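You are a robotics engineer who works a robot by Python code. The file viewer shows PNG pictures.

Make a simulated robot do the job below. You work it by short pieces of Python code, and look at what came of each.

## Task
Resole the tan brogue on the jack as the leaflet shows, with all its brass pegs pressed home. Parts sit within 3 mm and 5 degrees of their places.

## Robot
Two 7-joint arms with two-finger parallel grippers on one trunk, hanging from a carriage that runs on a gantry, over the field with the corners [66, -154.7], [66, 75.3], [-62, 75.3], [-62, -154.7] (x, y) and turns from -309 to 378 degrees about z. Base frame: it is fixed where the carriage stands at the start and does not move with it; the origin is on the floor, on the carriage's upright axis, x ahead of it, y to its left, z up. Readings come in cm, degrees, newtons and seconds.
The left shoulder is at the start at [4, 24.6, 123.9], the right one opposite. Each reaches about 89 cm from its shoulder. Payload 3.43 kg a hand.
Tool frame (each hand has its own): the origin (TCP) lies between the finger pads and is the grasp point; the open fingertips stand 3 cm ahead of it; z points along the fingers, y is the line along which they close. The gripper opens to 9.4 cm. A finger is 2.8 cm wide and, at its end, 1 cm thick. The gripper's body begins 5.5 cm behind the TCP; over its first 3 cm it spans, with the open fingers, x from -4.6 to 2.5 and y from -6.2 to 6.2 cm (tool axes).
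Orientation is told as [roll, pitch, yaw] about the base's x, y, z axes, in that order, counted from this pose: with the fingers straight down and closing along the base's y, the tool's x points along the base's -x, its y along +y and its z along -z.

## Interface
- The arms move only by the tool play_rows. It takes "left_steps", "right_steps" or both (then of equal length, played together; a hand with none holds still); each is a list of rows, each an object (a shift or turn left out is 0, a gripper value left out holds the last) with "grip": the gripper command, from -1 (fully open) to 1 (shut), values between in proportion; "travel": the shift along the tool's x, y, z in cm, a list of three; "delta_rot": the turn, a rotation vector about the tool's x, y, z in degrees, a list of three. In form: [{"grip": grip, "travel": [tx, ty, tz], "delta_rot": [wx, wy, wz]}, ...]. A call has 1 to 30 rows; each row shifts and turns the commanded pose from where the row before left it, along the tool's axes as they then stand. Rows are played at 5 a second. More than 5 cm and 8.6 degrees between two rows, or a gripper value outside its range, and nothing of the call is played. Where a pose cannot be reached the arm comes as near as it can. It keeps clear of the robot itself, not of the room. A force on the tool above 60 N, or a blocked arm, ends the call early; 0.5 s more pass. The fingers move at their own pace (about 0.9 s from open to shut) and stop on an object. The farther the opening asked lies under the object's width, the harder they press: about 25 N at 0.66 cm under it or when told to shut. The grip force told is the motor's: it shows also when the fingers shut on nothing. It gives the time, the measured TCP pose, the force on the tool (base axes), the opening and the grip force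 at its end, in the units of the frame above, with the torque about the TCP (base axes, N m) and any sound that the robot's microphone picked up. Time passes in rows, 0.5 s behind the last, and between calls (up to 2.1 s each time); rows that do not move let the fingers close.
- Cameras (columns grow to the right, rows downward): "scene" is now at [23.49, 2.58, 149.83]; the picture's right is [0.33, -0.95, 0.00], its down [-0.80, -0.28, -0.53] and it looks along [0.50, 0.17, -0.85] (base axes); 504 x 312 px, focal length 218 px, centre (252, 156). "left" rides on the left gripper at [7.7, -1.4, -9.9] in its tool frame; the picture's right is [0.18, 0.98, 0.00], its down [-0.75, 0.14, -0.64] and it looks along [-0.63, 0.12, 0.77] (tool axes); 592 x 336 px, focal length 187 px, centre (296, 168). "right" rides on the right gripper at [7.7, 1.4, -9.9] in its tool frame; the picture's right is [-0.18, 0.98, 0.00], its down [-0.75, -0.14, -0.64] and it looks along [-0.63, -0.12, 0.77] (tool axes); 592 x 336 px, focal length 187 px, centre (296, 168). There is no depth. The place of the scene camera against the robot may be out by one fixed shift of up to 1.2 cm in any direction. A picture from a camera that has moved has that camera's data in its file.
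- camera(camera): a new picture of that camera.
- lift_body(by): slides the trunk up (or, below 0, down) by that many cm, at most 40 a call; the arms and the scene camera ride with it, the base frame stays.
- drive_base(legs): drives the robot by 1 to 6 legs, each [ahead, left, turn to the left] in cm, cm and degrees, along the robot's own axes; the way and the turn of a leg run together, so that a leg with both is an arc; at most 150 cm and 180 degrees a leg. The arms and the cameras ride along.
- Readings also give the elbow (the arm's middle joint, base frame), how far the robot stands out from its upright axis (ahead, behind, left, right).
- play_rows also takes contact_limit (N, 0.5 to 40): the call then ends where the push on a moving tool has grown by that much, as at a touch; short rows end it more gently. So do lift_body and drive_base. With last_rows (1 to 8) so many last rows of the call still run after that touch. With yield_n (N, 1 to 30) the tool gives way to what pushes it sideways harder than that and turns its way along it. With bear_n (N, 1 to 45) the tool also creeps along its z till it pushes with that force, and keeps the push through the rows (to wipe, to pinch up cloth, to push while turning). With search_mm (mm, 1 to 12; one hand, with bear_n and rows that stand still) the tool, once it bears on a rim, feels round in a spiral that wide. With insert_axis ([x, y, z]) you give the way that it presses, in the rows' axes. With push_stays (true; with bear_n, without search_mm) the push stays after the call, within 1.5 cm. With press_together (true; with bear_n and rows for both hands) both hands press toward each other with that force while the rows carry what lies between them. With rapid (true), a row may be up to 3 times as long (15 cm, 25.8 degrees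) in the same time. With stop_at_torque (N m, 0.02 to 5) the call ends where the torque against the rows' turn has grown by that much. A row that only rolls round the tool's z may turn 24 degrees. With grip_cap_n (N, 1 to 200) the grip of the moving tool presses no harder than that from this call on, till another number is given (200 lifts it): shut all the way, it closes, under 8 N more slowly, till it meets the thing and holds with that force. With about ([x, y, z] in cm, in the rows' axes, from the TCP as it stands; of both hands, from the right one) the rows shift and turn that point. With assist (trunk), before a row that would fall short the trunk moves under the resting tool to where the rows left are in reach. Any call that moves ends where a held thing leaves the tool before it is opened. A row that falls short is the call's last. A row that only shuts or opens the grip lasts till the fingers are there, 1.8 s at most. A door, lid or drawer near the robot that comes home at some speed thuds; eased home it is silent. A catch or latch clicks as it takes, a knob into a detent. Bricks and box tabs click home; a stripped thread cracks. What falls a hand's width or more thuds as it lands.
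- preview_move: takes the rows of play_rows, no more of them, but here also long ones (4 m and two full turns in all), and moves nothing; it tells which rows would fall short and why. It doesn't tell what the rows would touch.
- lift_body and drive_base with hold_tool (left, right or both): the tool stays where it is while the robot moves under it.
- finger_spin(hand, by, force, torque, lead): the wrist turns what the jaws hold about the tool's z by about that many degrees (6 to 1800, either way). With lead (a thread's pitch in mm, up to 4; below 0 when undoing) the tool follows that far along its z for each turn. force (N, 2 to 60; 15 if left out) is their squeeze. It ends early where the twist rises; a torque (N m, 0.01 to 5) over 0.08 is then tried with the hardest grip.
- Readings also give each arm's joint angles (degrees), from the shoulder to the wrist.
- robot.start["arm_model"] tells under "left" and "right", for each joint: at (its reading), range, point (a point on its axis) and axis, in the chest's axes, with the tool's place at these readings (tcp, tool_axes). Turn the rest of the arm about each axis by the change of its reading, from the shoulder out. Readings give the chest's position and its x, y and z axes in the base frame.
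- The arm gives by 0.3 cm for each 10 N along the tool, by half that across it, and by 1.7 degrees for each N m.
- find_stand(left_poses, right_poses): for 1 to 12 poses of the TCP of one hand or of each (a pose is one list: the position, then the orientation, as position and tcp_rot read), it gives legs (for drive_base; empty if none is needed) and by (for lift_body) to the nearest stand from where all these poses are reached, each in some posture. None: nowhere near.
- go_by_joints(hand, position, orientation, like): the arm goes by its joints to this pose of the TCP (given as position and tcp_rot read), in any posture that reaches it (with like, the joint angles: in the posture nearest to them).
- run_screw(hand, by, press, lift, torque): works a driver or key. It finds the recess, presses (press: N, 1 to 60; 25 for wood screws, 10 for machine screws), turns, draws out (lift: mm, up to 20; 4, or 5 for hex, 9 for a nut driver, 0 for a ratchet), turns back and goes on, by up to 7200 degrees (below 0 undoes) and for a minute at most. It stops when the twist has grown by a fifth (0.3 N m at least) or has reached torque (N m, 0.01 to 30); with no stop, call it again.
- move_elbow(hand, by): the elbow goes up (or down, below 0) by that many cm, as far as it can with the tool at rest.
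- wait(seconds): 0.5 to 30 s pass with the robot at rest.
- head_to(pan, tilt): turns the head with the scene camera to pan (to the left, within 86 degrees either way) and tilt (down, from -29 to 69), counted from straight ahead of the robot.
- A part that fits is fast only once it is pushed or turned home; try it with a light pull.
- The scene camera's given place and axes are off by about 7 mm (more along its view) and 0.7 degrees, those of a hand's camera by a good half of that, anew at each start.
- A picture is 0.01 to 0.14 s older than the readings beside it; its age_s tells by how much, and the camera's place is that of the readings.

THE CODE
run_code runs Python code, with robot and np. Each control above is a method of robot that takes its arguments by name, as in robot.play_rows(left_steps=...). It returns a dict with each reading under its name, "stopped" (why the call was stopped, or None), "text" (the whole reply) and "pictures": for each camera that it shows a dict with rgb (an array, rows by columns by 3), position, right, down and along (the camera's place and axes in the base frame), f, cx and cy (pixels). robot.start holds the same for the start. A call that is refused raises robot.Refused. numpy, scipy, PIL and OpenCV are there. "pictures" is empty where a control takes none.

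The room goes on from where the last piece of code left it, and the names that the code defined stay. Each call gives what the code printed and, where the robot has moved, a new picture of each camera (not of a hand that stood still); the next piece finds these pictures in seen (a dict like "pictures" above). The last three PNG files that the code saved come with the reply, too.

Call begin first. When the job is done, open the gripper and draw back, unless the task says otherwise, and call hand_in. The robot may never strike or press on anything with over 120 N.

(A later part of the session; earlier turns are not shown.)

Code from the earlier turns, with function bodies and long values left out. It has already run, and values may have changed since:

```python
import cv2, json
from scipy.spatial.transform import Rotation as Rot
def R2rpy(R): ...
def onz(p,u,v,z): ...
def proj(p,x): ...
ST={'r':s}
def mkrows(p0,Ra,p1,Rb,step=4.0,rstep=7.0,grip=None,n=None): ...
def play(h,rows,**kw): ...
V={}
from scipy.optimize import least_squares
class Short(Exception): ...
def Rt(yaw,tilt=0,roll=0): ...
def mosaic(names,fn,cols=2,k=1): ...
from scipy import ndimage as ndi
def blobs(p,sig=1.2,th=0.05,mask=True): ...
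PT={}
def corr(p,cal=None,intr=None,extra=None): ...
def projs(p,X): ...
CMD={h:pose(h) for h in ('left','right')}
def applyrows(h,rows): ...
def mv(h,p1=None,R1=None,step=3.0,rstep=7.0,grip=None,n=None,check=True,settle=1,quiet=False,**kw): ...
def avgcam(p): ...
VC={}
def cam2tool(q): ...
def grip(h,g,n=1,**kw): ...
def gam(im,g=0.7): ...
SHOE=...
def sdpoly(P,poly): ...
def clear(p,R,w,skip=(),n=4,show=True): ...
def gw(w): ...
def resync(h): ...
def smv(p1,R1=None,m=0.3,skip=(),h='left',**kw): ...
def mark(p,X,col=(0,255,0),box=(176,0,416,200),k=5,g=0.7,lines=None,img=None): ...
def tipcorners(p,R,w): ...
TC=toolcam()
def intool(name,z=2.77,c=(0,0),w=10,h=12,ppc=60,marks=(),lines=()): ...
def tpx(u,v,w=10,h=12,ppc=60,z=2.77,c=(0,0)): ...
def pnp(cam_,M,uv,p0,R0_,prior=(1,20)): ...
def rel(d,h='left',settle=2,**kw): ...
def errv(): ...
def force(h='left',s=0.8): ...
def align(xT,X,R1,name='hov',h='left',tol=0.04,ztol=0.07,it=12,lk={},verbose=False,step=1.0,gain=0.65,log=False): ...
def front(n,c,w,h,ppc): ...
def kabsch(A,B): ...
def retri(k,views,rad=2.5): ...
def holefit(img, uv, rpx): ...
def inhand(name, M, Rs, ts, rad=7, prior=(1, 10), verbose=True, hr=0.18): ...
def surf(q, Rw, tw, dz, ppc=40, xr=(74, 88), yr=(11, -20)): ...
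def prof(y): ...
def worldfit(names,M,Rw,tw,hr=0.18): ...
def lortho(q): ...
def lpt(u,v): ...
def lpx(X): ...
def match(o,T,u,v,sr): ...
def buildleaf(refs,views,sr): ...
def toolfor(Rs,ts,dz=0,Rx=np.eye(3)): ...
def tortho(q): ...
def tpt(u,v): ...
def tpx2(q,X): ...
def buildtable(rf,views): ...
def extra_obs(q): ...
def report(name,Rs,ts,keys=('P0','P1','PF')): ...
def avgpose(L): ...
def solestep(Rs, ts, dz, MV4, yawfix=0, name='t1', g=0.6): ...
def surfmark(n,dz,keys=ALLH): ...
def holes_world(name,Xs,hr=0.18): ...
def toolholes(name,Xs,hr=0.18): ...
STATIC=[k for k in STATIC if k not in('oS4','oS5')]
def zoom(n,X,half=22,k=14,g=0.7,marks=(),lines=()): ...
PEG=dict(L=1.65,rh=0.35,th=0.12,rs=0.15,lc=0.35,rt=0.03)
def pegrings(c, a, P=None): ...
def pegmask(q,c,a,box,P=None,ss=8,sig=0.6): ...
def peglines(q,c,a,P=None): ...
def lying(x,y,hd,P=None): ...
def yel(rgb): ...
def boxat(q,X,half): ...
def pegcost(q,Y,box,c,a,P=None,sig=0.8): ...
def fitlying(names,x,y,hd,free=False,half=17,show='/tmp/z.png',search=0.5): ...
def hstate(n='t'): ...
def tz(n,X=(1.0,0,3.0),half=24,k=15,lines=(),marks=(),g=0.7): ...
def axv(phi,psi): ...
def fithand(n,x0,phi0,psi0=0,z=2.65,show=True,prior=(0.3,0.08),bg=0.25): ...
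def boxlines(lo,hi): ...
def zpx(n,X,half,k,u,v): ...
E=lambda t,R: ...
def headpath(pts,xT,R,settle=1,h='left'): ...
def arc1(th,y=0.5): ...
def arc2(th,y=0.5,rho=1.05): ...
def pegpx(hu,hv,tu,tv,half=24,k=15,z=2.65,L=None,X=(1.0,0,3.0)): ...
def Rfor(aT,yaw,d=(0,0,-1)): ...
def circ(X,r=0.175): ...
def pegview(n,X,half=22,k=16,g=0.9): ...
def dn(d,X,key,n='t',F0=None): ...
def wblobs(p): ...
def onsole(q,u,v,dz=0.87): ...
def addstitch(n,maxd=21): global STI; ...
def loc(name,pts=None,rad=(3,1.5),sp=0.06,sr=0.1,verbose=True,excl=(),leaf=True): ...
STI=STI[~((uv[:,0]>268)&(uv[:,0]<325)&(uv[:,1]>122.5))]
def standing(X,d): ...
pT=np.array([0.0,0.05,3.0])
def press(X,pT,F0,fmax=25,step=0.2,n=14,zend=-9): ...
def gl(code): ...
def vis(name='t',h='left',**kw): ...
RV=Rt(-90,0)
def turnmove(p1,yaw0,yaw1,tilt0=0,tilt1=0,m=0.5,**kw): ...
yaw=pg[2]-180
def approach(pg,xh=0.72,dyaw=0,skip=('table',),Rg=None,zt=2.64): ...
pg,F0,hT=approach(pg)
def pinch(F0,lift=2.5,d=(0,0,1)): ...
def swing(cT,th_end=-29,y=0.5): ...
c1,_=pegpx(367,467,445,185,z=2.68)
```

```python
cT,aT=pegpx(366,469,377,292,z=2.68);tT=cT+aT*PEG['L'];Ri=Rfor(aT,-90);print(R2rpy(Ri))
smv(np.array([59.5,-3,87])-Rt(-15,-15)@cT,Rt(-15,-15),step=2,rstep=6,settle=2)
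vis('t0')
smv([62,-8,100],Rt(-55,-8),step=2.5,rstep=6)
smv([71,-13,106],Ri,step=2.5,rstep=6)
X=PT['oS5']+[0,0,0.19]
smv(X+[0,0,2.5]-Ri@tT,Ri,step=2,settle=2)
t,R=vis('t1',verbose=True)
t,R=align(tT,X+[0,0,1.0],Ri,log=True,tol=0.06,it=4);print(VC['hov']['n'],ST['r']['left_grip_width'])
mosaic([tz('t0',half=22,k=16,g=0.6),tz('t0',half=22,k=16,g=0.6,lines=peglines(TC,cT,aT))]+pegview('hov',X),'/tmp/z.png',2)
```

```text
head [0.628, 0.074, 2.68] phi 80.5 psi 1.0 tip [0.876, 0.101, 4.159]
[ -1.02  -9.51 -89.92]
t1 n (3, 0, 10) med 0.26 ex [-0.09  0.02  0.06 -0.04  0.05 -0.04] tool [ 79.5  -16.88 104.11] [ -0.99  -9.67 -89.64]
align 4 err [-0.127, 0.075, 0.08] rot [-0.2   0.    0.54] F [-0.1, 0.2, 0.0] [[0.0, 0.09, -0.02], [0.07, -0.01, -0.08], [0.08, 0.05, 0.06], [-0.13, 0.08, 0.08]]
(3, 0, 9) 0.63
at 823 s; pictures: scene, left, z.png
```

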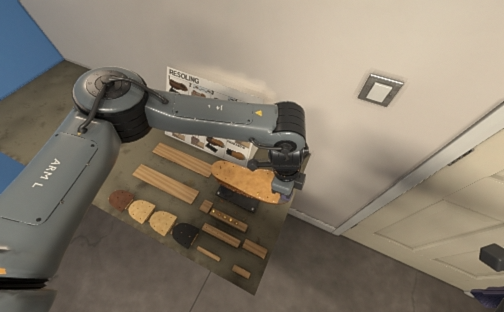

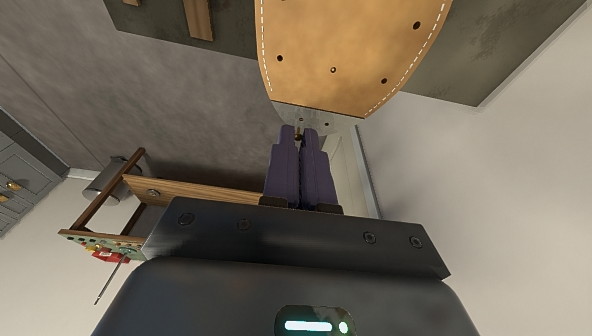

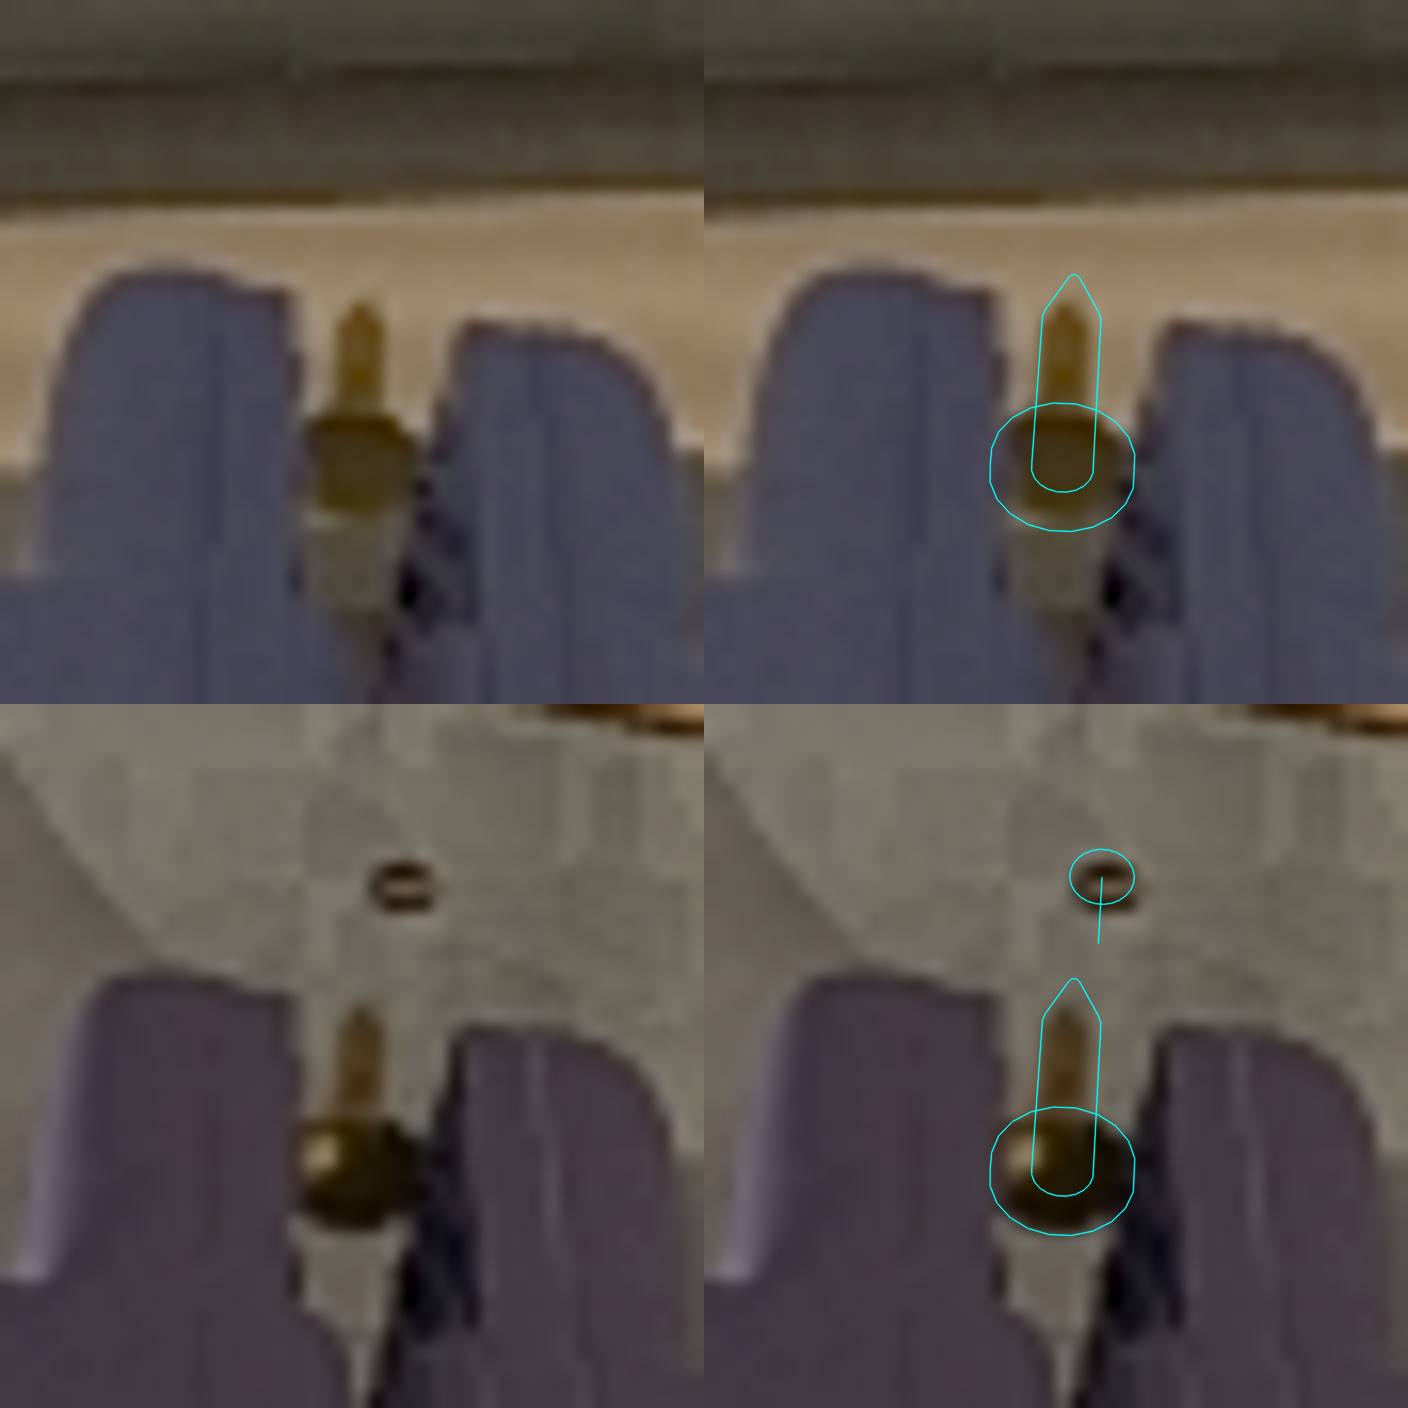

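```python
cT,aT=pegpx(358,467,363,290,half=22,k=16,z=2.68);tT=cT+aT*PEG['L'];Ri=Rfor(aT,-90);print(R2rpy(Ri))
def cleanst(n,n0):
    global STI
    uv=projs(VC[n],STI[n0:])[0];keep=~((uv[:,0]>262)&(uv[:,0]<335)&(uv[:,1]>121));STI=np.vstack([STI[:n0],STI[n0:][keep]])
for n in ['hov']:
    n0=len(STI);addstitch(n);cleanst(n,n0)
for k_ in ['S4','S5']:
    Ls=[]
    for n in ['t1','hov']:
        uv=proj(VC[n],PT['o'+k_]+[0,0,0.19]);B=blobs(V[n],mask=False);j=np.linalg.norm(B[:,:2]-uv,axis=1).argmin();Ls.append(onz(VC[n],*B[j,:2],97.42))
    PT['p'+k_]=np.mean(Ls,0);print(k_,np.array(Ls)-PT['o'+k_])
STATIC+=['pS4']
X=(PT['oS5']+[0,0,0.19]+PT['pS5'])/2
t,R=align(tT,X+[0,0,0.45],Ri,log=True,tol=0.035);print(VC['hov']['n'])
mosaic(pegview('hov',X),'/tmp/z.png',2)
```

```text
head [0.635, 0.071, 2.68] phi 83.5 psi 0.2 tip [0.805, 0.077, 4.17]
[ -0.22  -6.52 -89.99]
stitches 10 75
S4 [[ 0.01 -0.03  0.19]
 [ 0.04 -0.06  0.19]]
S5 [[ 0.03 -0.01  0.19]
 [ 0.02 -0.05  0.19]]
align 2 err [0.007, -0.033, -0.029] rot [-0.02 -0.02  0.03] F [0.5, 0.0, 0.5] [[0.14, 0.0, 0.05], [0.01, -0.03, -0.03]]
(4, 0, 13)
at 824 s; pictures: scene, left, z.png
```

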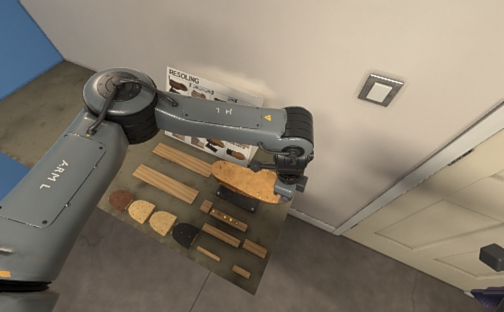

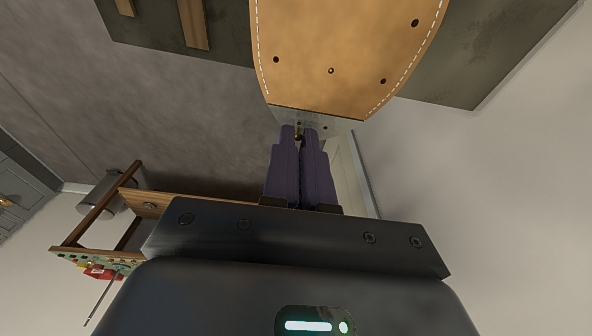

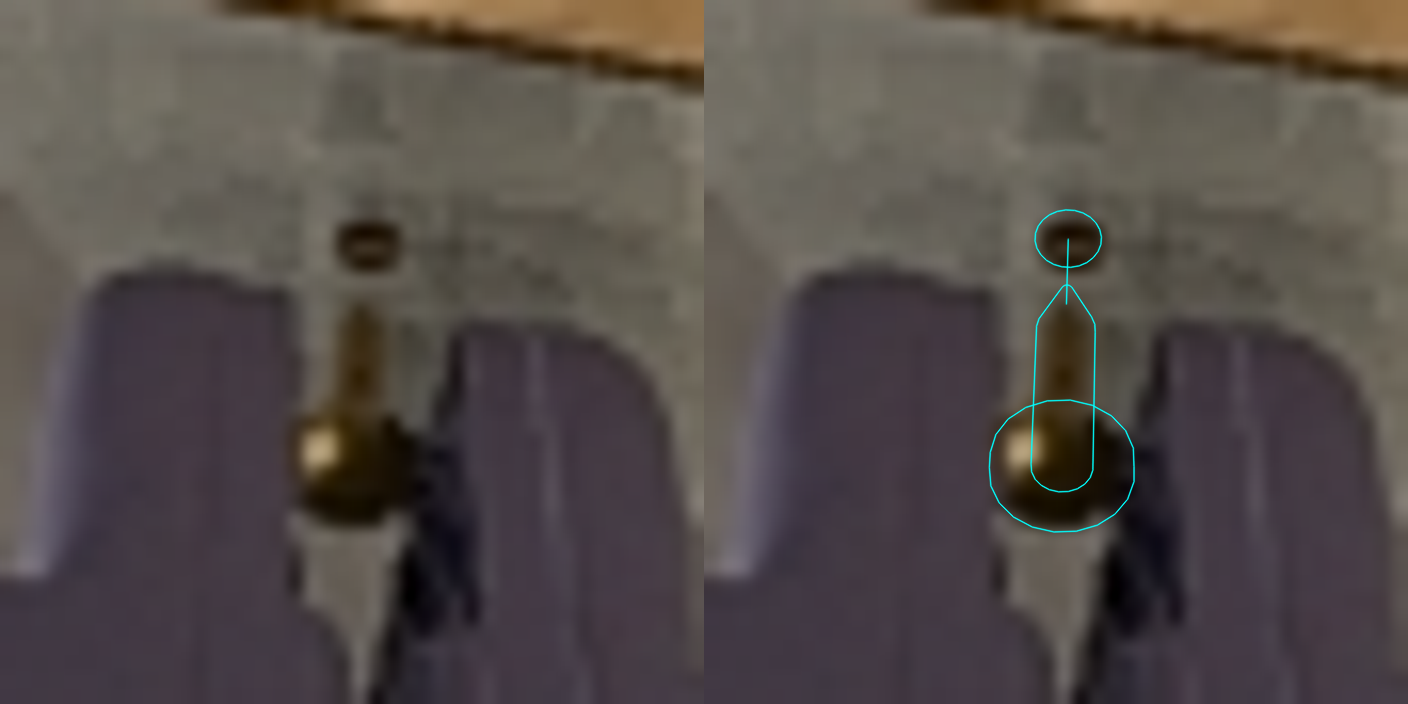

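```python
def insert(X,key,Ri,dmax=0.75,fmax=3.5,h0=0.17):
    t,R=align(tT,X+[0,0,h0],Ri,log=True,tol=0.035,ztol=0.06,lk=dict(excl=(key,)));ims=[pegview('hov',X,k=11)[0]]
    F0=force(s=0.6);e=t+R@tT-X
    e,F=dn([-e[0]*.5,-e[1]*.5,-e[2]-0.25],X,key,'t',F0);ims.append(pegview('t',X,k=11)[0])
    for i in range(8):
        if F[2]>(1.5 if e[2]>-0.3 else fmax) or e[2]<-dmax+0.05 or np.linalg.norm(F[:2])>2.5: break
        e,F=dn([-e[0]*.6,-e[1]*.6,max(-0.2,-dmax-e[2])],X,key,'t',F0);ims.append(pegview('t',X,k=11)[0])
    mosaic(ims[:2]+ims[2:][-4:],'/tmp/z.png',3);return e,F,F0
e,F,F0=insert(X,'pS5',Ri)
```

```text
align 7 err [0.017, 0.009, -0.017] rot [-0.02  0.05 -0.05] F [-0.6, 0.8, 0.0] [[0.07, -0.07, -0.02], [0.03, 0.03, -0.05], [-0.04, -0.12, -0.02], [0.02, -0.0, -0.08], [-0.05, 0.12, 0.1], [0.08, -0.09, 0.11], [0.02, 0.01, -0.02]]
tip-hole [-0.023, 0.121, -0.155] F [-0.67  0.43  2.94] w 0.63 (4, 0, 14) None
at 830 s; pictures: scene, left, z.png
```

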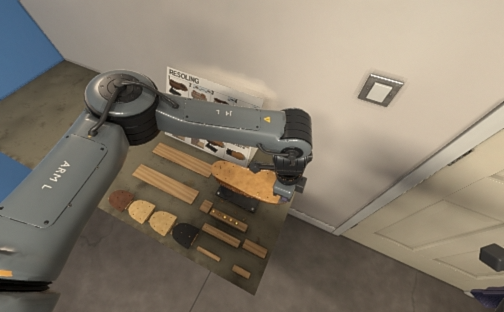

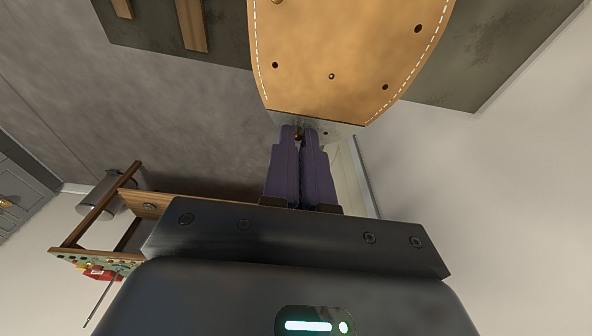

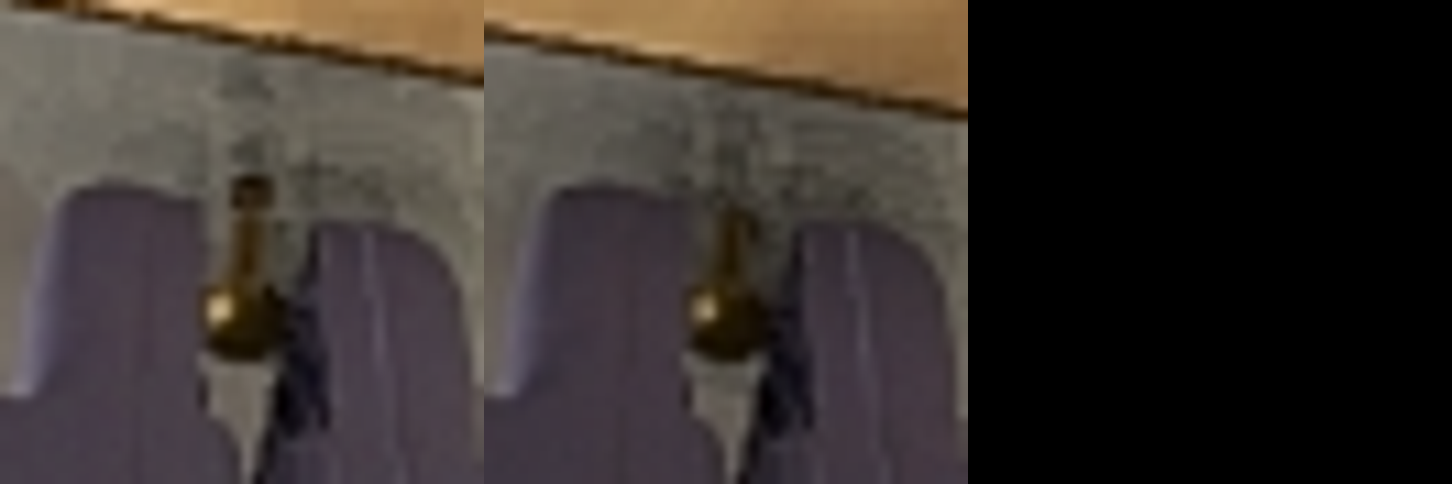

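```python
ims=[]
e,F=dn([0.0,-0.03,0.12],X,'pS5','t',F0);ims.append(pegview('t',X,k=11)[0])
for i in range(4):
    if np.linalg.norm(e[:2])<0.05: break
    e,F=dn([-e[0]*.6,-e[1]*.6,0.0 if F[2]<0.8 else 0.04],X,'pS5','t',F0)
ims.append(pegview('t',X,k=11)[0])
e,F=dn([-e[0]*.6,-e[1]*.6,-0.2],X,'pS5','t',F0);ims.append(pegview('t',X,k=11)[0])
mosaic(ims,'/tmp/z.png',3)
```

```text
tip-hole [0.022, -0.006, -0.215] F [ 0.4   0.2  -0.07] w 0.63 (3, 0, 13) None
tip-hole [0.022, 0.06, -0.176] F [ 0.51 -0.43  2.85] w 0.63 (4, 0, 11) None
at 833 s; pictures: scene, z.png
```

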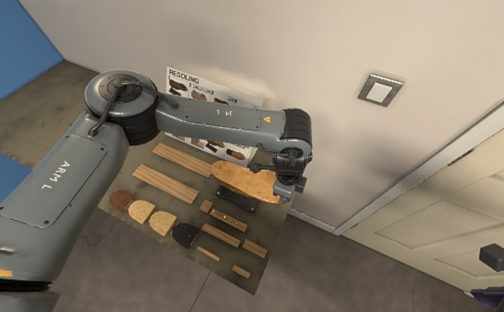

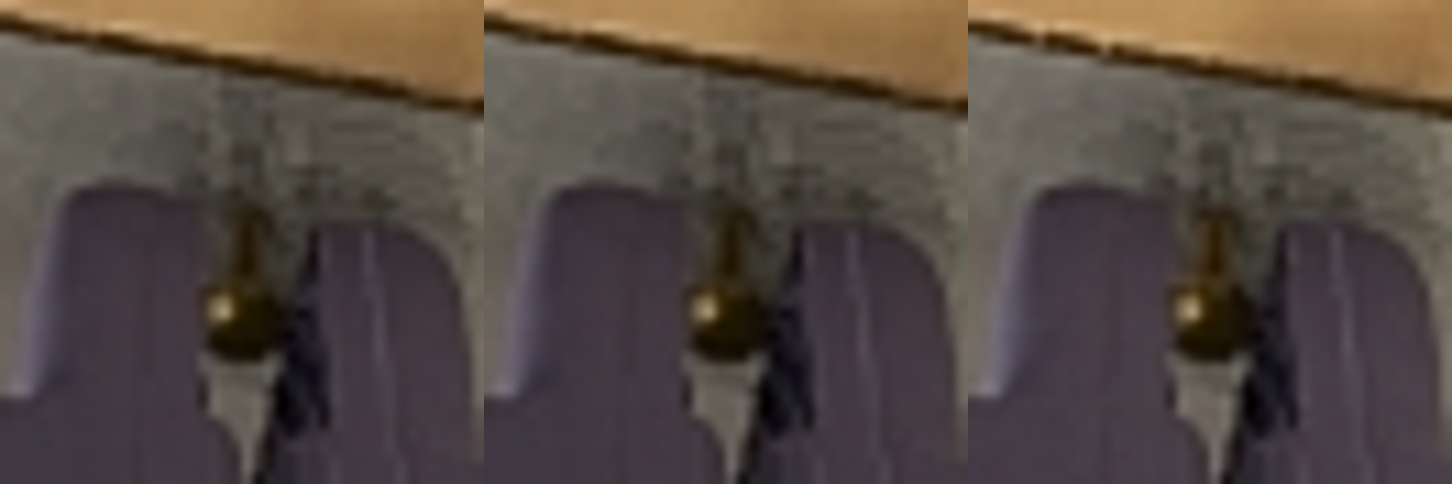

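```python
def hpass(rgb):
    g=np.log(rgb.astype(np.float32).mean(2)+15);return ndi.gaussian_filter(g,0.8)-ndi.gaussian_filter(g,2.5)
FM=np.zeros((336,592),bool);FM[119:,262:336]=True;FM[150:,250:350]=True;FM[190:,:]=True;FM[112:,288:312]=True
KEY={}
def makekey(n,zf=None,inside=None,th=0.025,maxd=22):
    q=VC[n];h_=hpass(V[n]['rgb']);m=ndi.binary_dilation(np.abs(h_)>th,iterations=1)&~FM;m[:6]=False;m[:,:6]=False;m[:,-6:]=False
    v,u=np.nonzero(m);d=(q['along']+np.outer((u+.5-q['cx'])/q['f'],q['right'])+np.outer((v+.5-q['cy'])/q['f'],q['down']));o=q['position']
    zf=zf or (lambda P:prof(P[:,1])+0.87);z=np.full(len(u),97.5)
    ok=d[:,2]<-0.3;d=d[ok];u=u[ok];v=v[ok];z=z[ok]
    for i in range(10): P=o+d*((z-o[2])/d[:,2])[:,None];z=zf(P)
    k=(inside or (lambda P:(sdpoly(P[:,:2],SHOE)<0.05)&(P[:,1]>-15.3)&(P[:,1]<1)))(P)&(np.linalg.norm(P-o,axis=1)<maxd)
    KEY.update(P=P[k],I=h_[v[k],u[k]],q=q);print('key points',k.sum())
def dense(n,sp=0.2,sr=0.1):
    q0=VC[n];A=avgcam(V[n]);h_=ndi.spline_filter(hpass(V[n]['rgb']),3);P,I=KEY['P'],KEY['I']
    uv=projs(q0,P)[0];k=(uv[:,0]>7)&(uv[:,0]<585)&(uv[:,1]>7)&(uv[:,1]<185);k[k]=~FM[uv[k,1].astype(int),uv[k,0].astype(int)];P=P[k];I=I[k]
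    if len(P)<100: return q0
    Rc=np.array([q0['right'],q0['down'],q0['along']]).T;qa=corr(A);Ra=np.array([qa['right'],qa['down'],qa['along']]).T;Ra=Rot.from_matrix(Ra).as_matrix()
    def mk(e):
        M=Rot.from_rotvec(e[3:6],degrees=True).as_matrix()@Ra;q=dict(q0);q.update(position=qa['position']+e[:3],right=M[:,0],down=M[:,1],along=M[:,2]);return q
    def f(e):
        uv=projs(mk(e),P)[0];J=ndi.map_coordinates(h_,[uv[:,1]-.5,uv[:,0]-.5],order=3,prefilter=False)
        return np.r_[(J-I*e[6])/0.04,e[:3]/sp,e[3:6]/sr]
    e0=np.r_[q0['position']-qa['position'],Rot.from_matrix(Rc@Ra.T).as_rotvec(degrees=True),1]
    s=least_squares(f,e0,loss='soft_l1',diff_step=None,x_scale=[.1,.1,.1,.3,.3,.3,.1]);q=mk(s.x);q['n']=tuple(q0['n'][:3])+(len(P),round(float(np.sqrt(np.mean(s.fun[:-6]**2))),2));VC[n]=q;return q
loc1=loc if 'loc1' not in globals() else loc1
def loc(name,verbose=True,**kw):
    q=loc1(name,verbose=verbose,**kw)
    if KEY and np.linalg.norm(q['position']-KEY['q']['position'])<3 and q['along']@KEY['q']['along']>0.985: q=dense(name)
    return q
makekey('hov')
for n in ['t1','hov','t']:
    loc(n,verbose=False);t,R=cam2tool(VC[n]);print(n,VC[n]['n'],(t+R@tT-X).round(3),R2rpy(R))
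for i in range(3):
    t,R=vis('t',sync=False);print(VC['t']['n'],(t+R@tT-X).round(3),R2rpy(R))
mosaic([mark(VC['t'],KEY['P'][::7],box=(230,0,470,190),k=4,g=1)],'/tmp/z1.png',1)
mosaic(pegview('t',X),'/tmp/z.png',2)
```

```text
key points 4395
t1 (4, 0, 14, 4120, 0.63) [-0.   -0.08  2.43] [ -1.14  -9.56 -89.42]
hov (4, 0, 14, 4363, 0.0) [0.02 0.01 0.15] [ -0.27  -6.54 -90.03]
t (4, 0, 11, 4358, 0.53) [ 0.03  0.04 -0.19] [ -0.26  -6.63 -90.05]
(4, 0, 11, 4358, 0.54) [ 0.02  0.06 -0.19] [ -0.25  -6.61 -90.04]
(4, 0, 14, 4358, 0.55) [ 0.02  0.06 -0.19] [ -0.26  -6.61 -90.04]
(4, 0, 12, 4358, 0.54) [ 0.02  0.06 -0.19] [ -0.25  -6.61 -90.04]
at 833 s; pictures: z1.png, z.png
```

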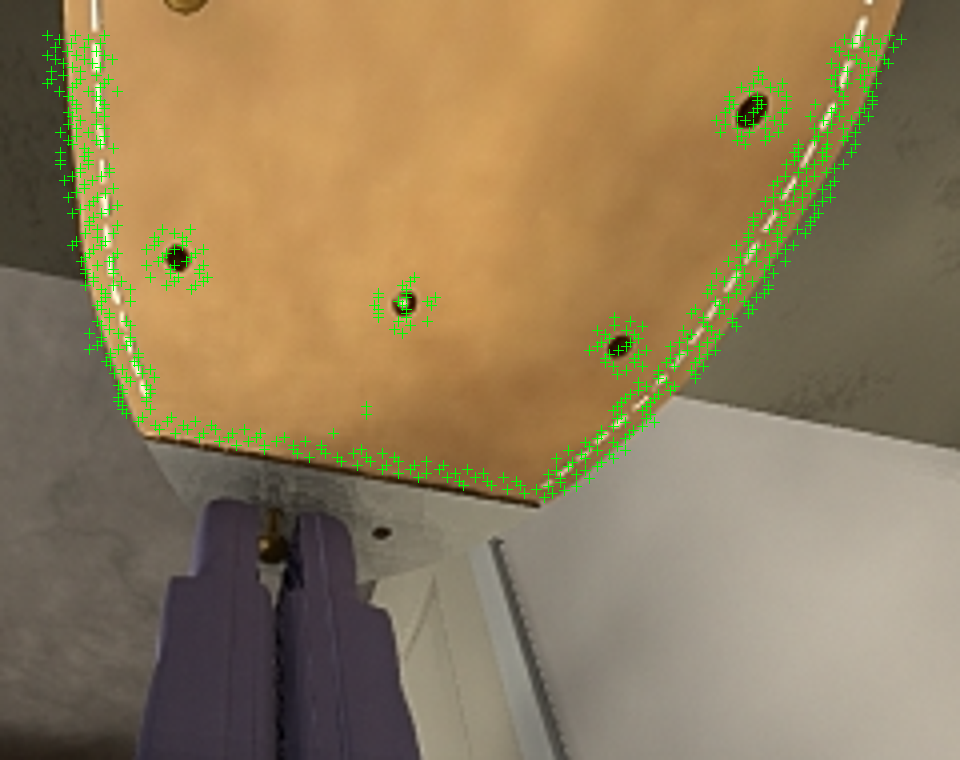

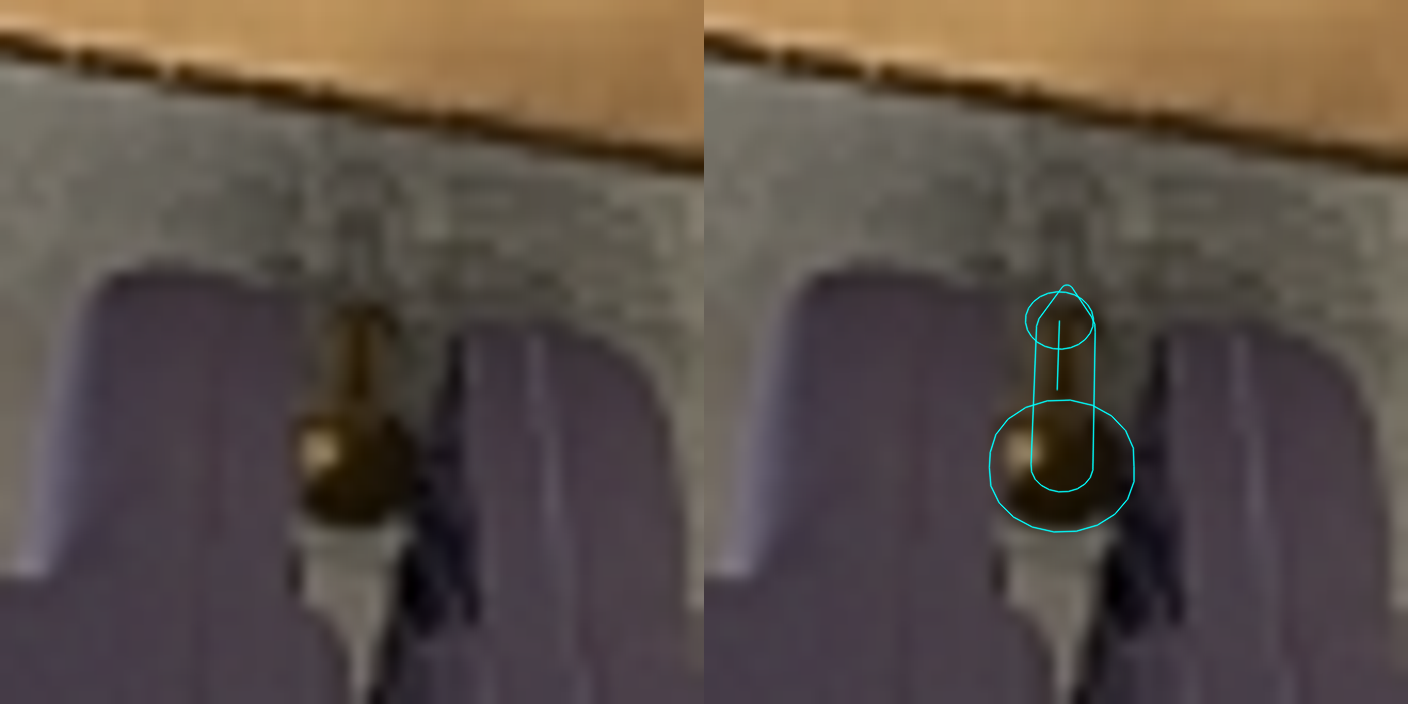

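```python
def est(X,key,n='t'):
    t,R=vis(n,sync=False,excl=(key,));return t+R@tT-X
def hunt(X,key,F0,zc,cands,fcatch=1.5,push=0.26):
    # zc: depth (negative) at which the point catches
    for cd in cands:
        for i in range(4):
            e=est(X,key);d=np.r_[np.array(cd)-e[:2],zc+0.09-e[2]];F=force(s=0.5)-F0
            if np.linalg.norm(d[:2])<0.03 and F[2]<0.8: break
            rel([d[0]*.7,d[1]*.7,d[2]*.7+max(F[2],0)*0.03],n=1,settle=1)
        e0=est(X,key);e,F=dn([0,0,zc+0.09-push-e0[2]],X,key,'t',F0);print('   from',e0.round(3))
        if F[2]<fcatch and e[2]<zc-0.06: return e,F,True
    return e,F,False
e,F,ok=hunt(X,'pS5',F0,-0.18,[(-0.01,-0.03),(-0.01,-0.08),(-0.06,0.0)])
print(ok);mosaic(pegview('t',X),'/tmp/z.png',2)
```

```text
tip-hole [0.026, -0.041, -0.266] F [0.23 0.34 0.12] w 0.63 (4, 0, 14, 4354, 0.5) None
   from [-0.04 -0.07 -0.11]
True
at 838 s; pictures: scene, z.png
```

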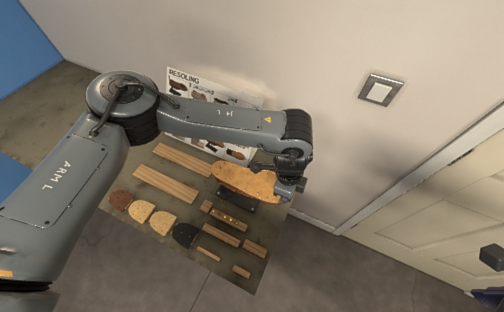

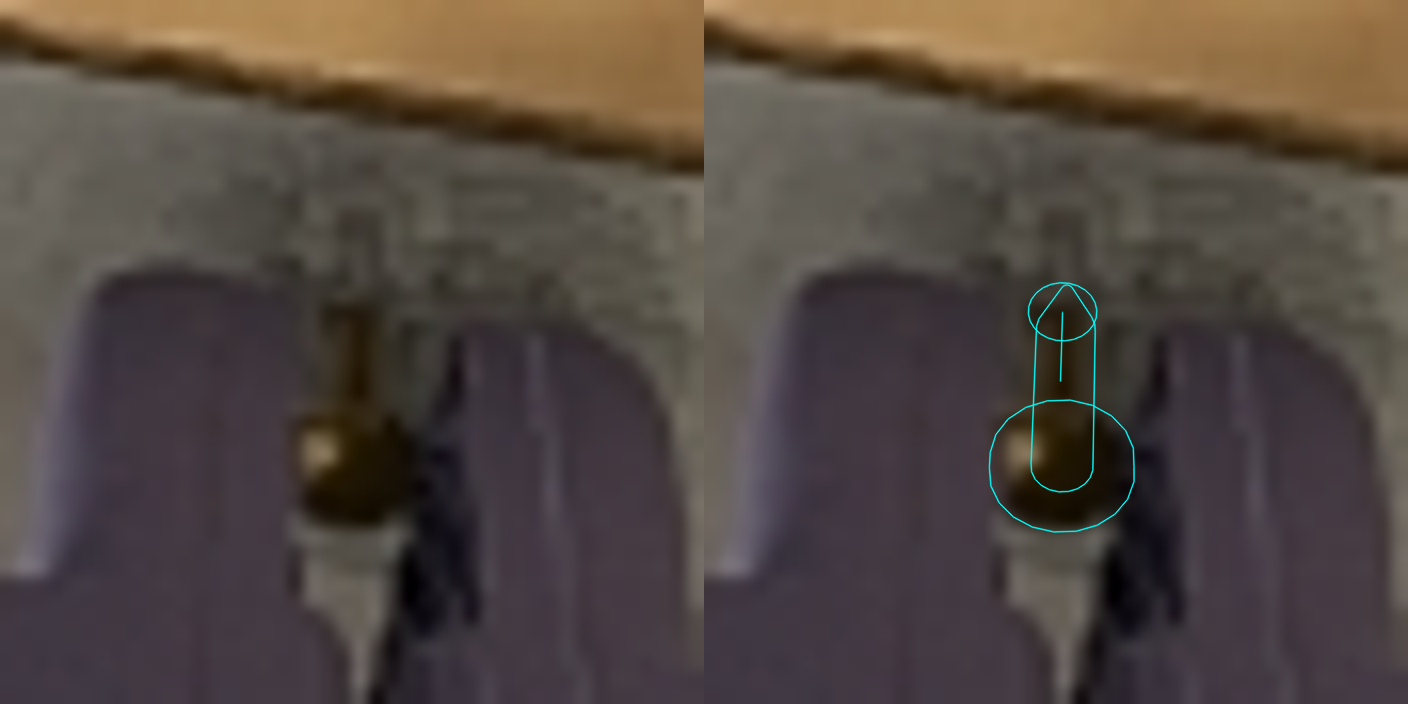

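```python
def deeper(X,key,F0,e,F,aim=(0,0),dmax=0.75,fmax=3.0,st=0.15):
    ims=[]
    for i in range(8):
        if F[2]>fmax or e[2]<-dmax+0.05 or np.linalg.norm(F[:2])>2.5: break
        e,F=dn([(aim[0]-e[0])*.6,(aim[1]-e[1])*.6,max(-st,-dmax-e[2])],X,key,'t',F0);ims.append(pegview('t',X,k=11)[0])
    if ims: mosaic(ims[-3:],'/tmp/z.png',3)
    return e,F
e,F=deeper(X,'pS5',F0,e,F,aim=(-0.01,-0.01))
```

```text
tip-hole [0.073, -0.025, -0.376] F [-1.26 -0.3   1.98] w 0.63 (3, 0, 12, 4339, 0.5) None
tip-hole [0.085, -0.016, -0.495] F [0.38 0.66 3.92] w 0.63 (4, 0, 13, 4307, 0.52) None
at 841 s; pictures: scene, z.png
```

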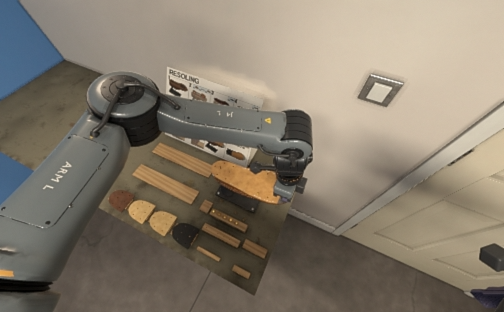

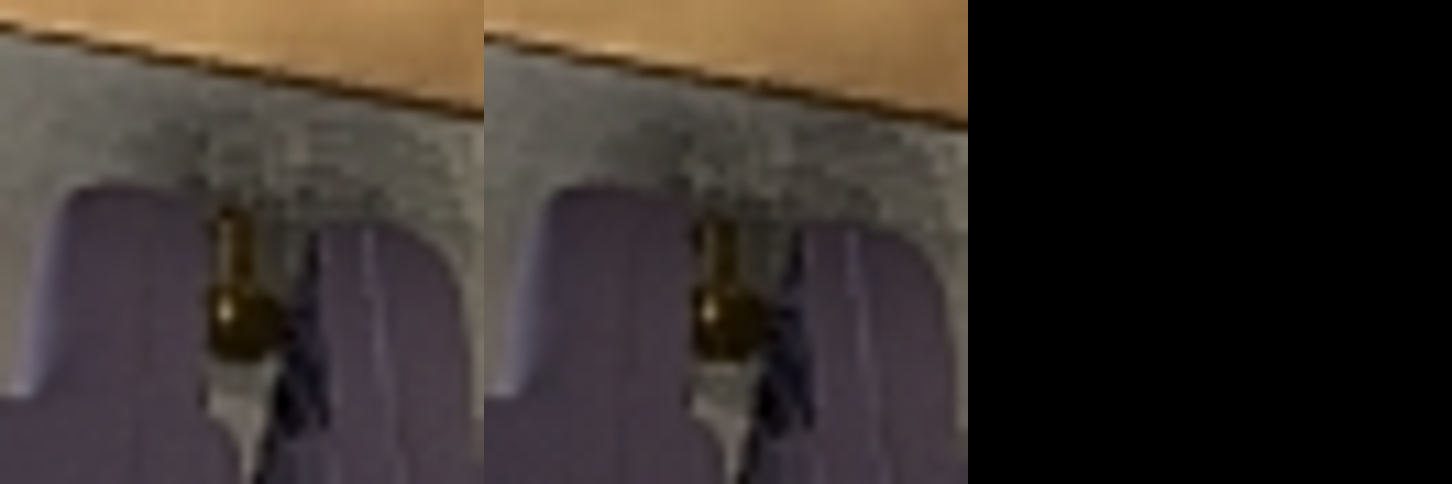

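```python
e,F,ok=hunt(X,'pS5',F0,-0.47,[(-0.03,-0.01),(-0.06,0.04)])
print(ok);mosaic(pegview('t',X),'/tmp/z.png',2)
```

```text
tip-hole [-0.153, -0.055, -0.512] F [0.02 0.69 3.14] w 0.66 (4, 0, 15, 4340, 0.52) None
   from [-0.06  0.01 -0.47]
tip-hole [0.045, -0.049, -0.517] F [0.11 0.18 3.57] w 0.61 (3, 0, 19, 4297, 0.52) None
   from [-0.04 -0.   -0.31]
False
at 850 s; pictures: scene, z.png
```

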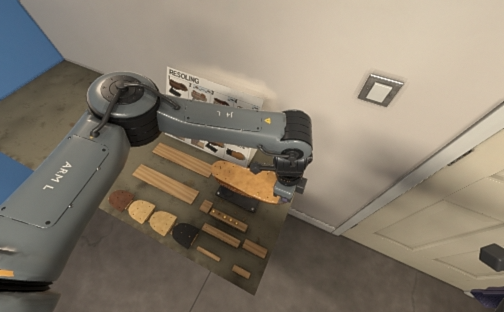

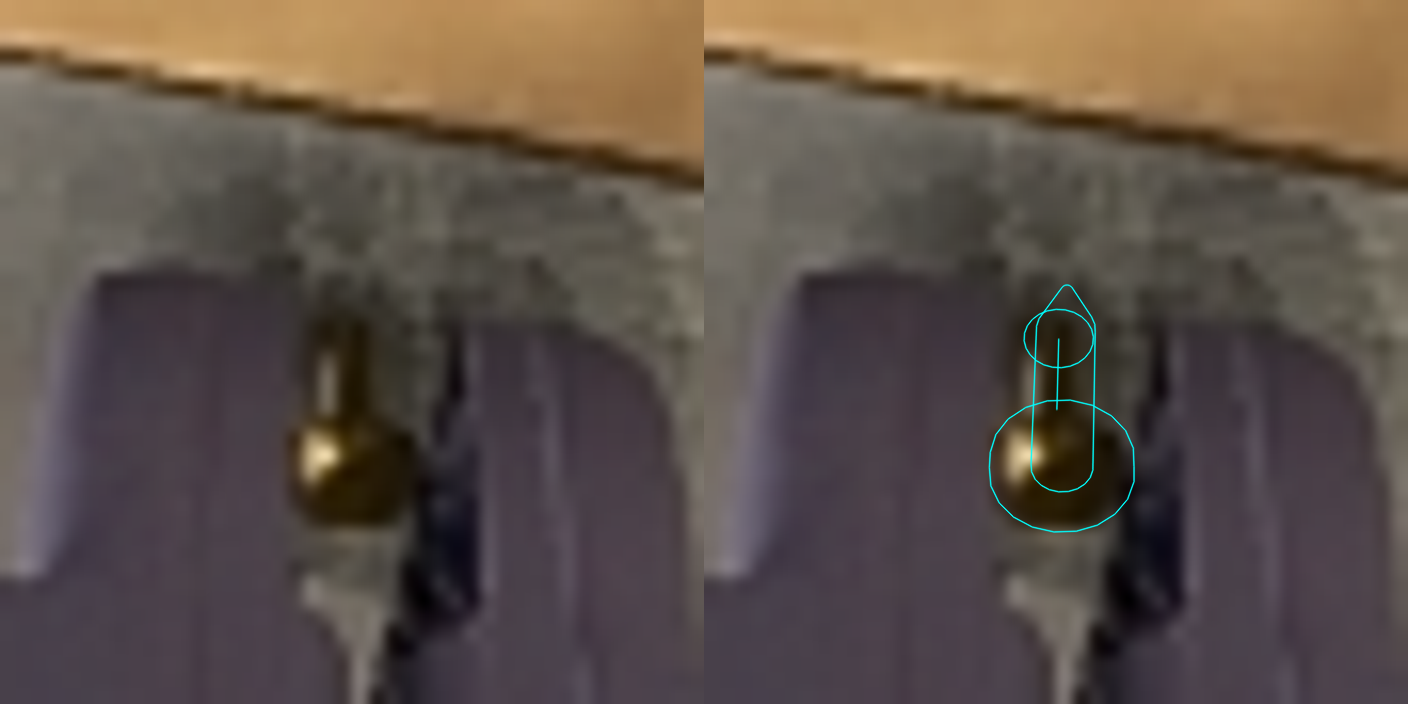

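```python
def letgo(X,key,F0,dy=-2.0,d=0.52):
    r=grip('left',gw(1.7),grip_cap_n=200);print(r['left_grip_width'],force(s=0.5)-F0)
    vis('t0',sync=True,excl=(key,))
    rel([0,0,2.0],n=3)
    if key in STATIC: STATIC.remove(key)
    smv(X+[0,dy,2.6]-RV@pT,RV,step=1.5,settle=2)
    vis('t',verbose=True)
    mosaic([zoom(n,X,half=18,k=13,g=0.9,lines=l)[0] for n in('t0','t') for l in((),peglines(VC[n],*standing(X,d)))]+[],'/tmp/z.png',2)
letgo(X,'pS5',F0,dy=-1.0)
```

```text
1.73 [0.22 0.44 0.67]
t n (4, 0, 19) med 0.28 ex [ 0.02 -0.04  0.08 -0.03  0.01  0.23] tool [ 79.51 -17.73 102.98] [ -0.19   0.07 -89.51]
at 854 s; pictures: scene, left, z.png
```

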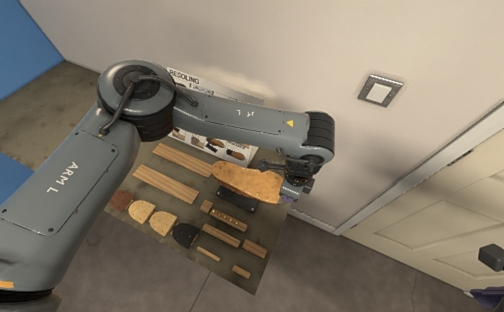

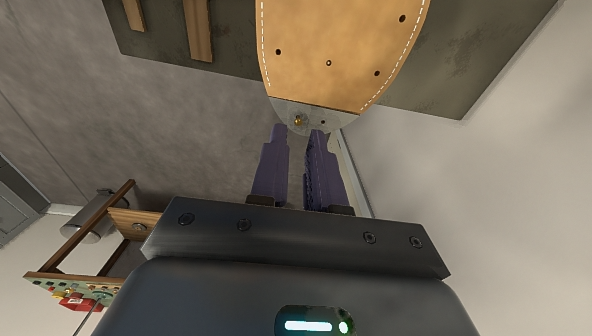

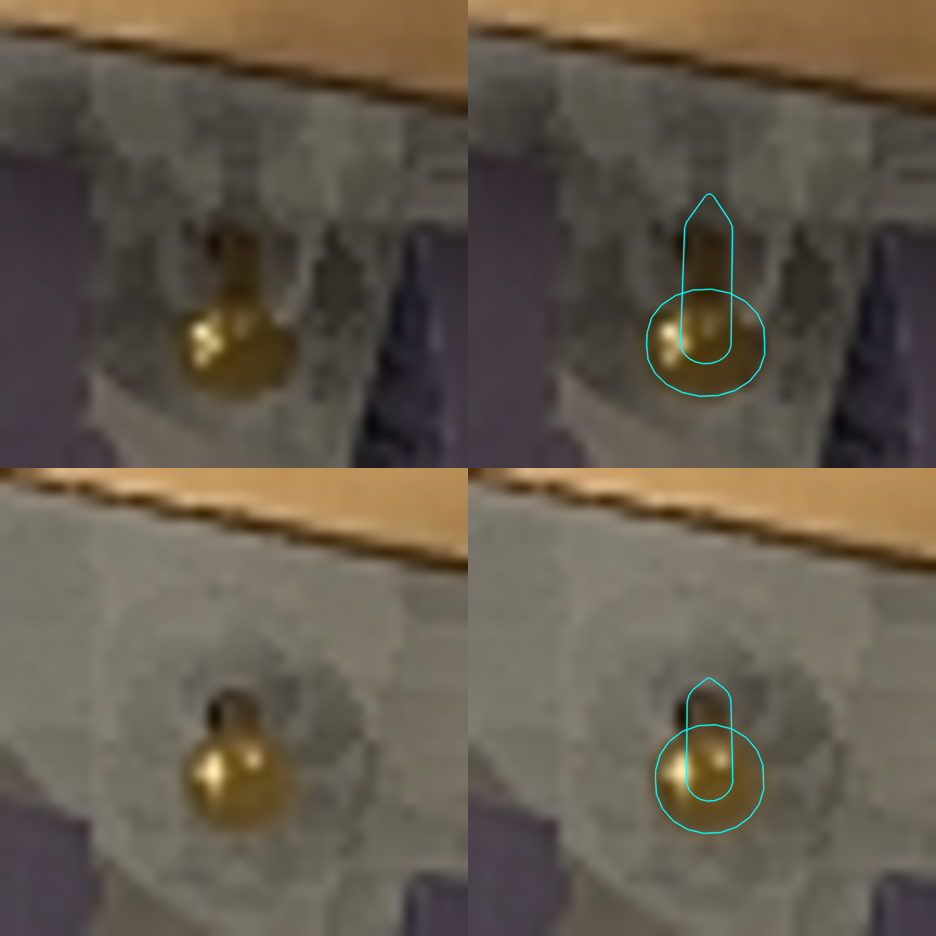

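```python
STATIC.remove('pS4')
for n in ['t1','hov','t0','t']:
    loc(n,verbose=False)
    uv=proj(VC[n],PT['oS4']+[0,0,0.19]);B=blobs(V[n],mask=False);j=np.linalg.norm(B[:,:2]-uv,axis=1).argmin();print(n,VC[n]['n'],onz(VC[n],*B[j,:2],97.42)-PT['oS4'])
ims=[]
for n in ['t1','t']:
    im,_,_=surf(VC[n],np.eye(3),np.zeros(3),0.87,ppc=110,xr=(76,85.5),yr=(-13,-19));im=np.ascontiguousarray(gam(im,0.9))
    for k_ in ['oS4','oS5']: cv2.circle(im,(int((-13-PT[k_][1])*110),int((85.5-PT[k_][0])*110)),22,(0,255,255),1)
    ims.append(im)
mosaic(ims,'/tmp/z.png',2)
```

```text
t1 (3, 0, 14, 4120, 0.63) [ 0.03 -0.06  0.19]
hov (3, 0, 14, 4363, 0.0) [ 0.04 -0.06  0.19]
t0 (3, 0, 12, 4261, 0.59) [-0.02 -0.04  0.19]
t (3, 0, 18, 4176, 1.01) [-0.05 -0.07  0.19]
at 854 s; pictures: z.png
```

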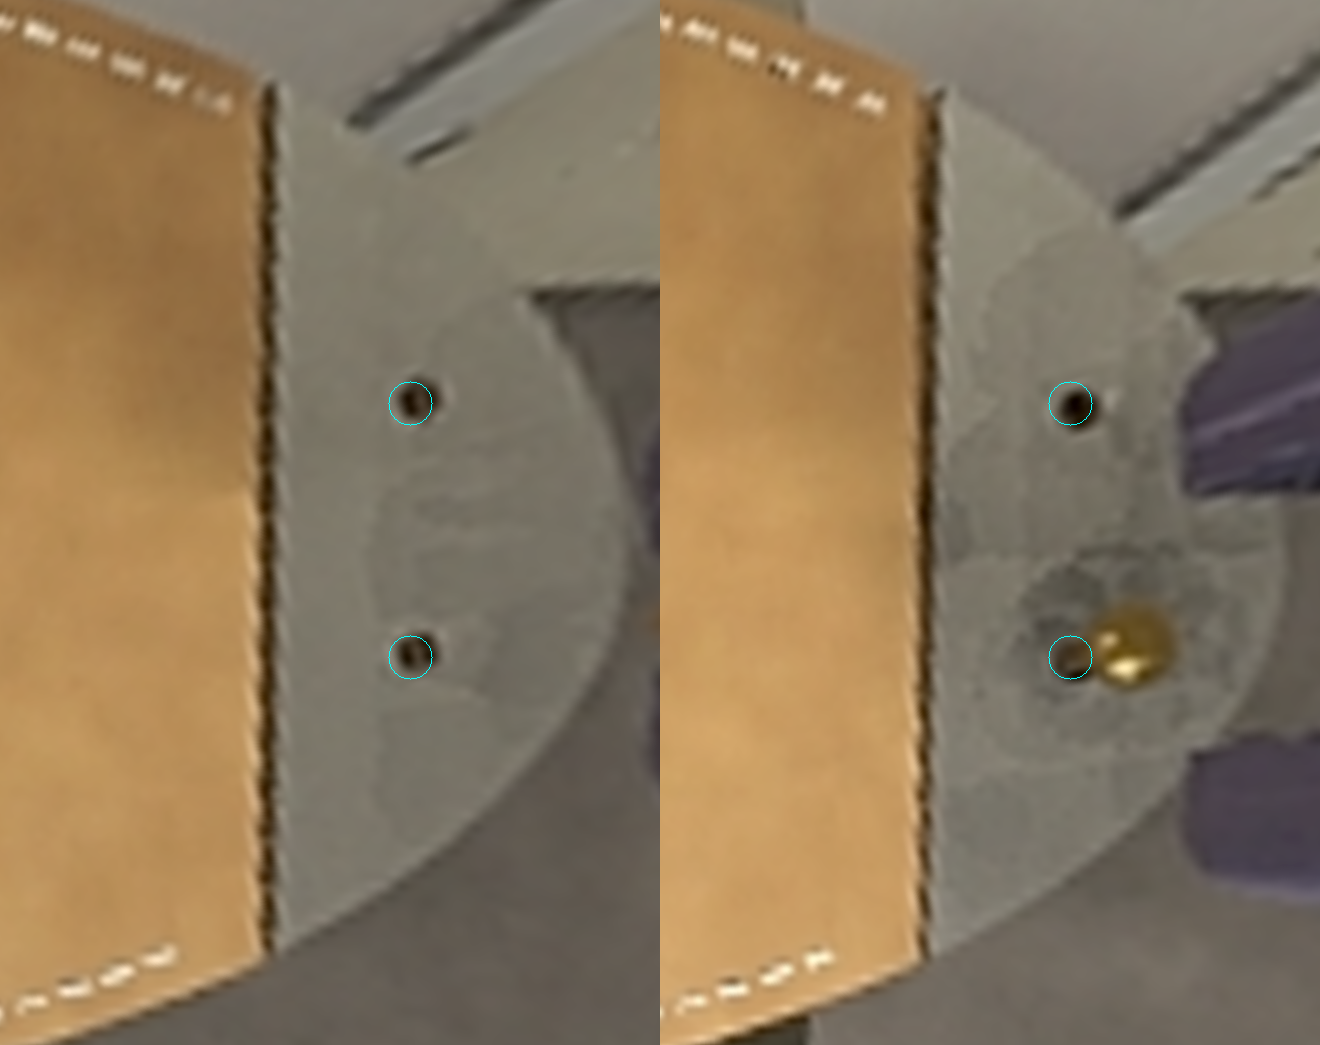

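```python
def press(X,pT,F0,fmax=25,step=0.2,n=16,zend=-9):
    t,R=vis('t',sync=False);e=t+R@pT-X;log=[]
    for i in range(n):
        k=0.4 if np.linalg.norm(e[:2])>0.1 else 0
        r=mv('left',CMD['left'][0]+[-k*e[0],-k*e[1],-step],n=1,settle=2,quiet=True,check=False) if False else None
        rows=mkrows(*CMD['left'],CMD['left'][0]+[-k*e[0],-k*e[1],-step],CMD['left'][1],n=1);r=play('left',rows+[{'travel':[0,0,0]}]*2);applyrows('left',rows)
        t,R=vis('t',sync=False);e=t+R@pT-X;F=np.array(r.get('left_mean force',r['left_wrist_force']))-F0
        print('tips-hole',e.round(2).tolist(),'F',F.round(1).tolist(),r['stopped'] or '',[l for l in r['text'].split('\n') if 'sound' in l.lower() or 'hear' in l.lower()] or '')
        if r['stopped']: resync('left')
        if F[2]>fmax or r['stopped'] or e[2]<zend: break
    return e,F
pT2=np.array([0.85,0.05,3.0])
grip('left',1)
smv(X+[0,0,2.0]-RV@pT2,RV,step=1.5)
t,R=align(pT2,X+[-0.04,0,1.3],RV,tol=0.06,log=True)
F0=force()
e,F=press(X,pT2,F0,fmax=18,step=0.15,zend=0.58)
```

```text
align 2 err [0.023, 0.006, 0.033] rot [ 0.19  0.32 -0.11] F [0.1, -0.7, -1.0] [[-0.07, -0.02, -0.07], [0.02, 0.01, 0.03]]
tips-hole [-0.1, -0.02, 1.24] F [-0.3, -0.5, 0.2]  
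tips-hole [-0.05, -0.02, 1.21] F [-0.6, 0.1, 4.1]  
tips-hole [-0.06, -0.03, 1.14] F [-0.3, 0.5, 5.7]  
tips-hole [-0.06, -0.03, 0.87] F [-0.3, 1.0, 4.9]  
tips-hole [-0.06, -0.03, 0.85] F [-1.0, 0.7, 6.5]  
tips-hole [-0.0, -0.03, 0.76] F [-2.5, 0.4, 9.2]  
tips-hole [0.05, -0.03, 0.69] F [-3.2, 0.7, 11.2]  
tips-hole [0.03, -0.05, 0.65] F [-3.4, 1.7, 14.0]  
tips-hole [-0.03, -0.02, 0.41] F [-3.0, 1.7, 11.7]
at 864 s; pictures: scene, left
```

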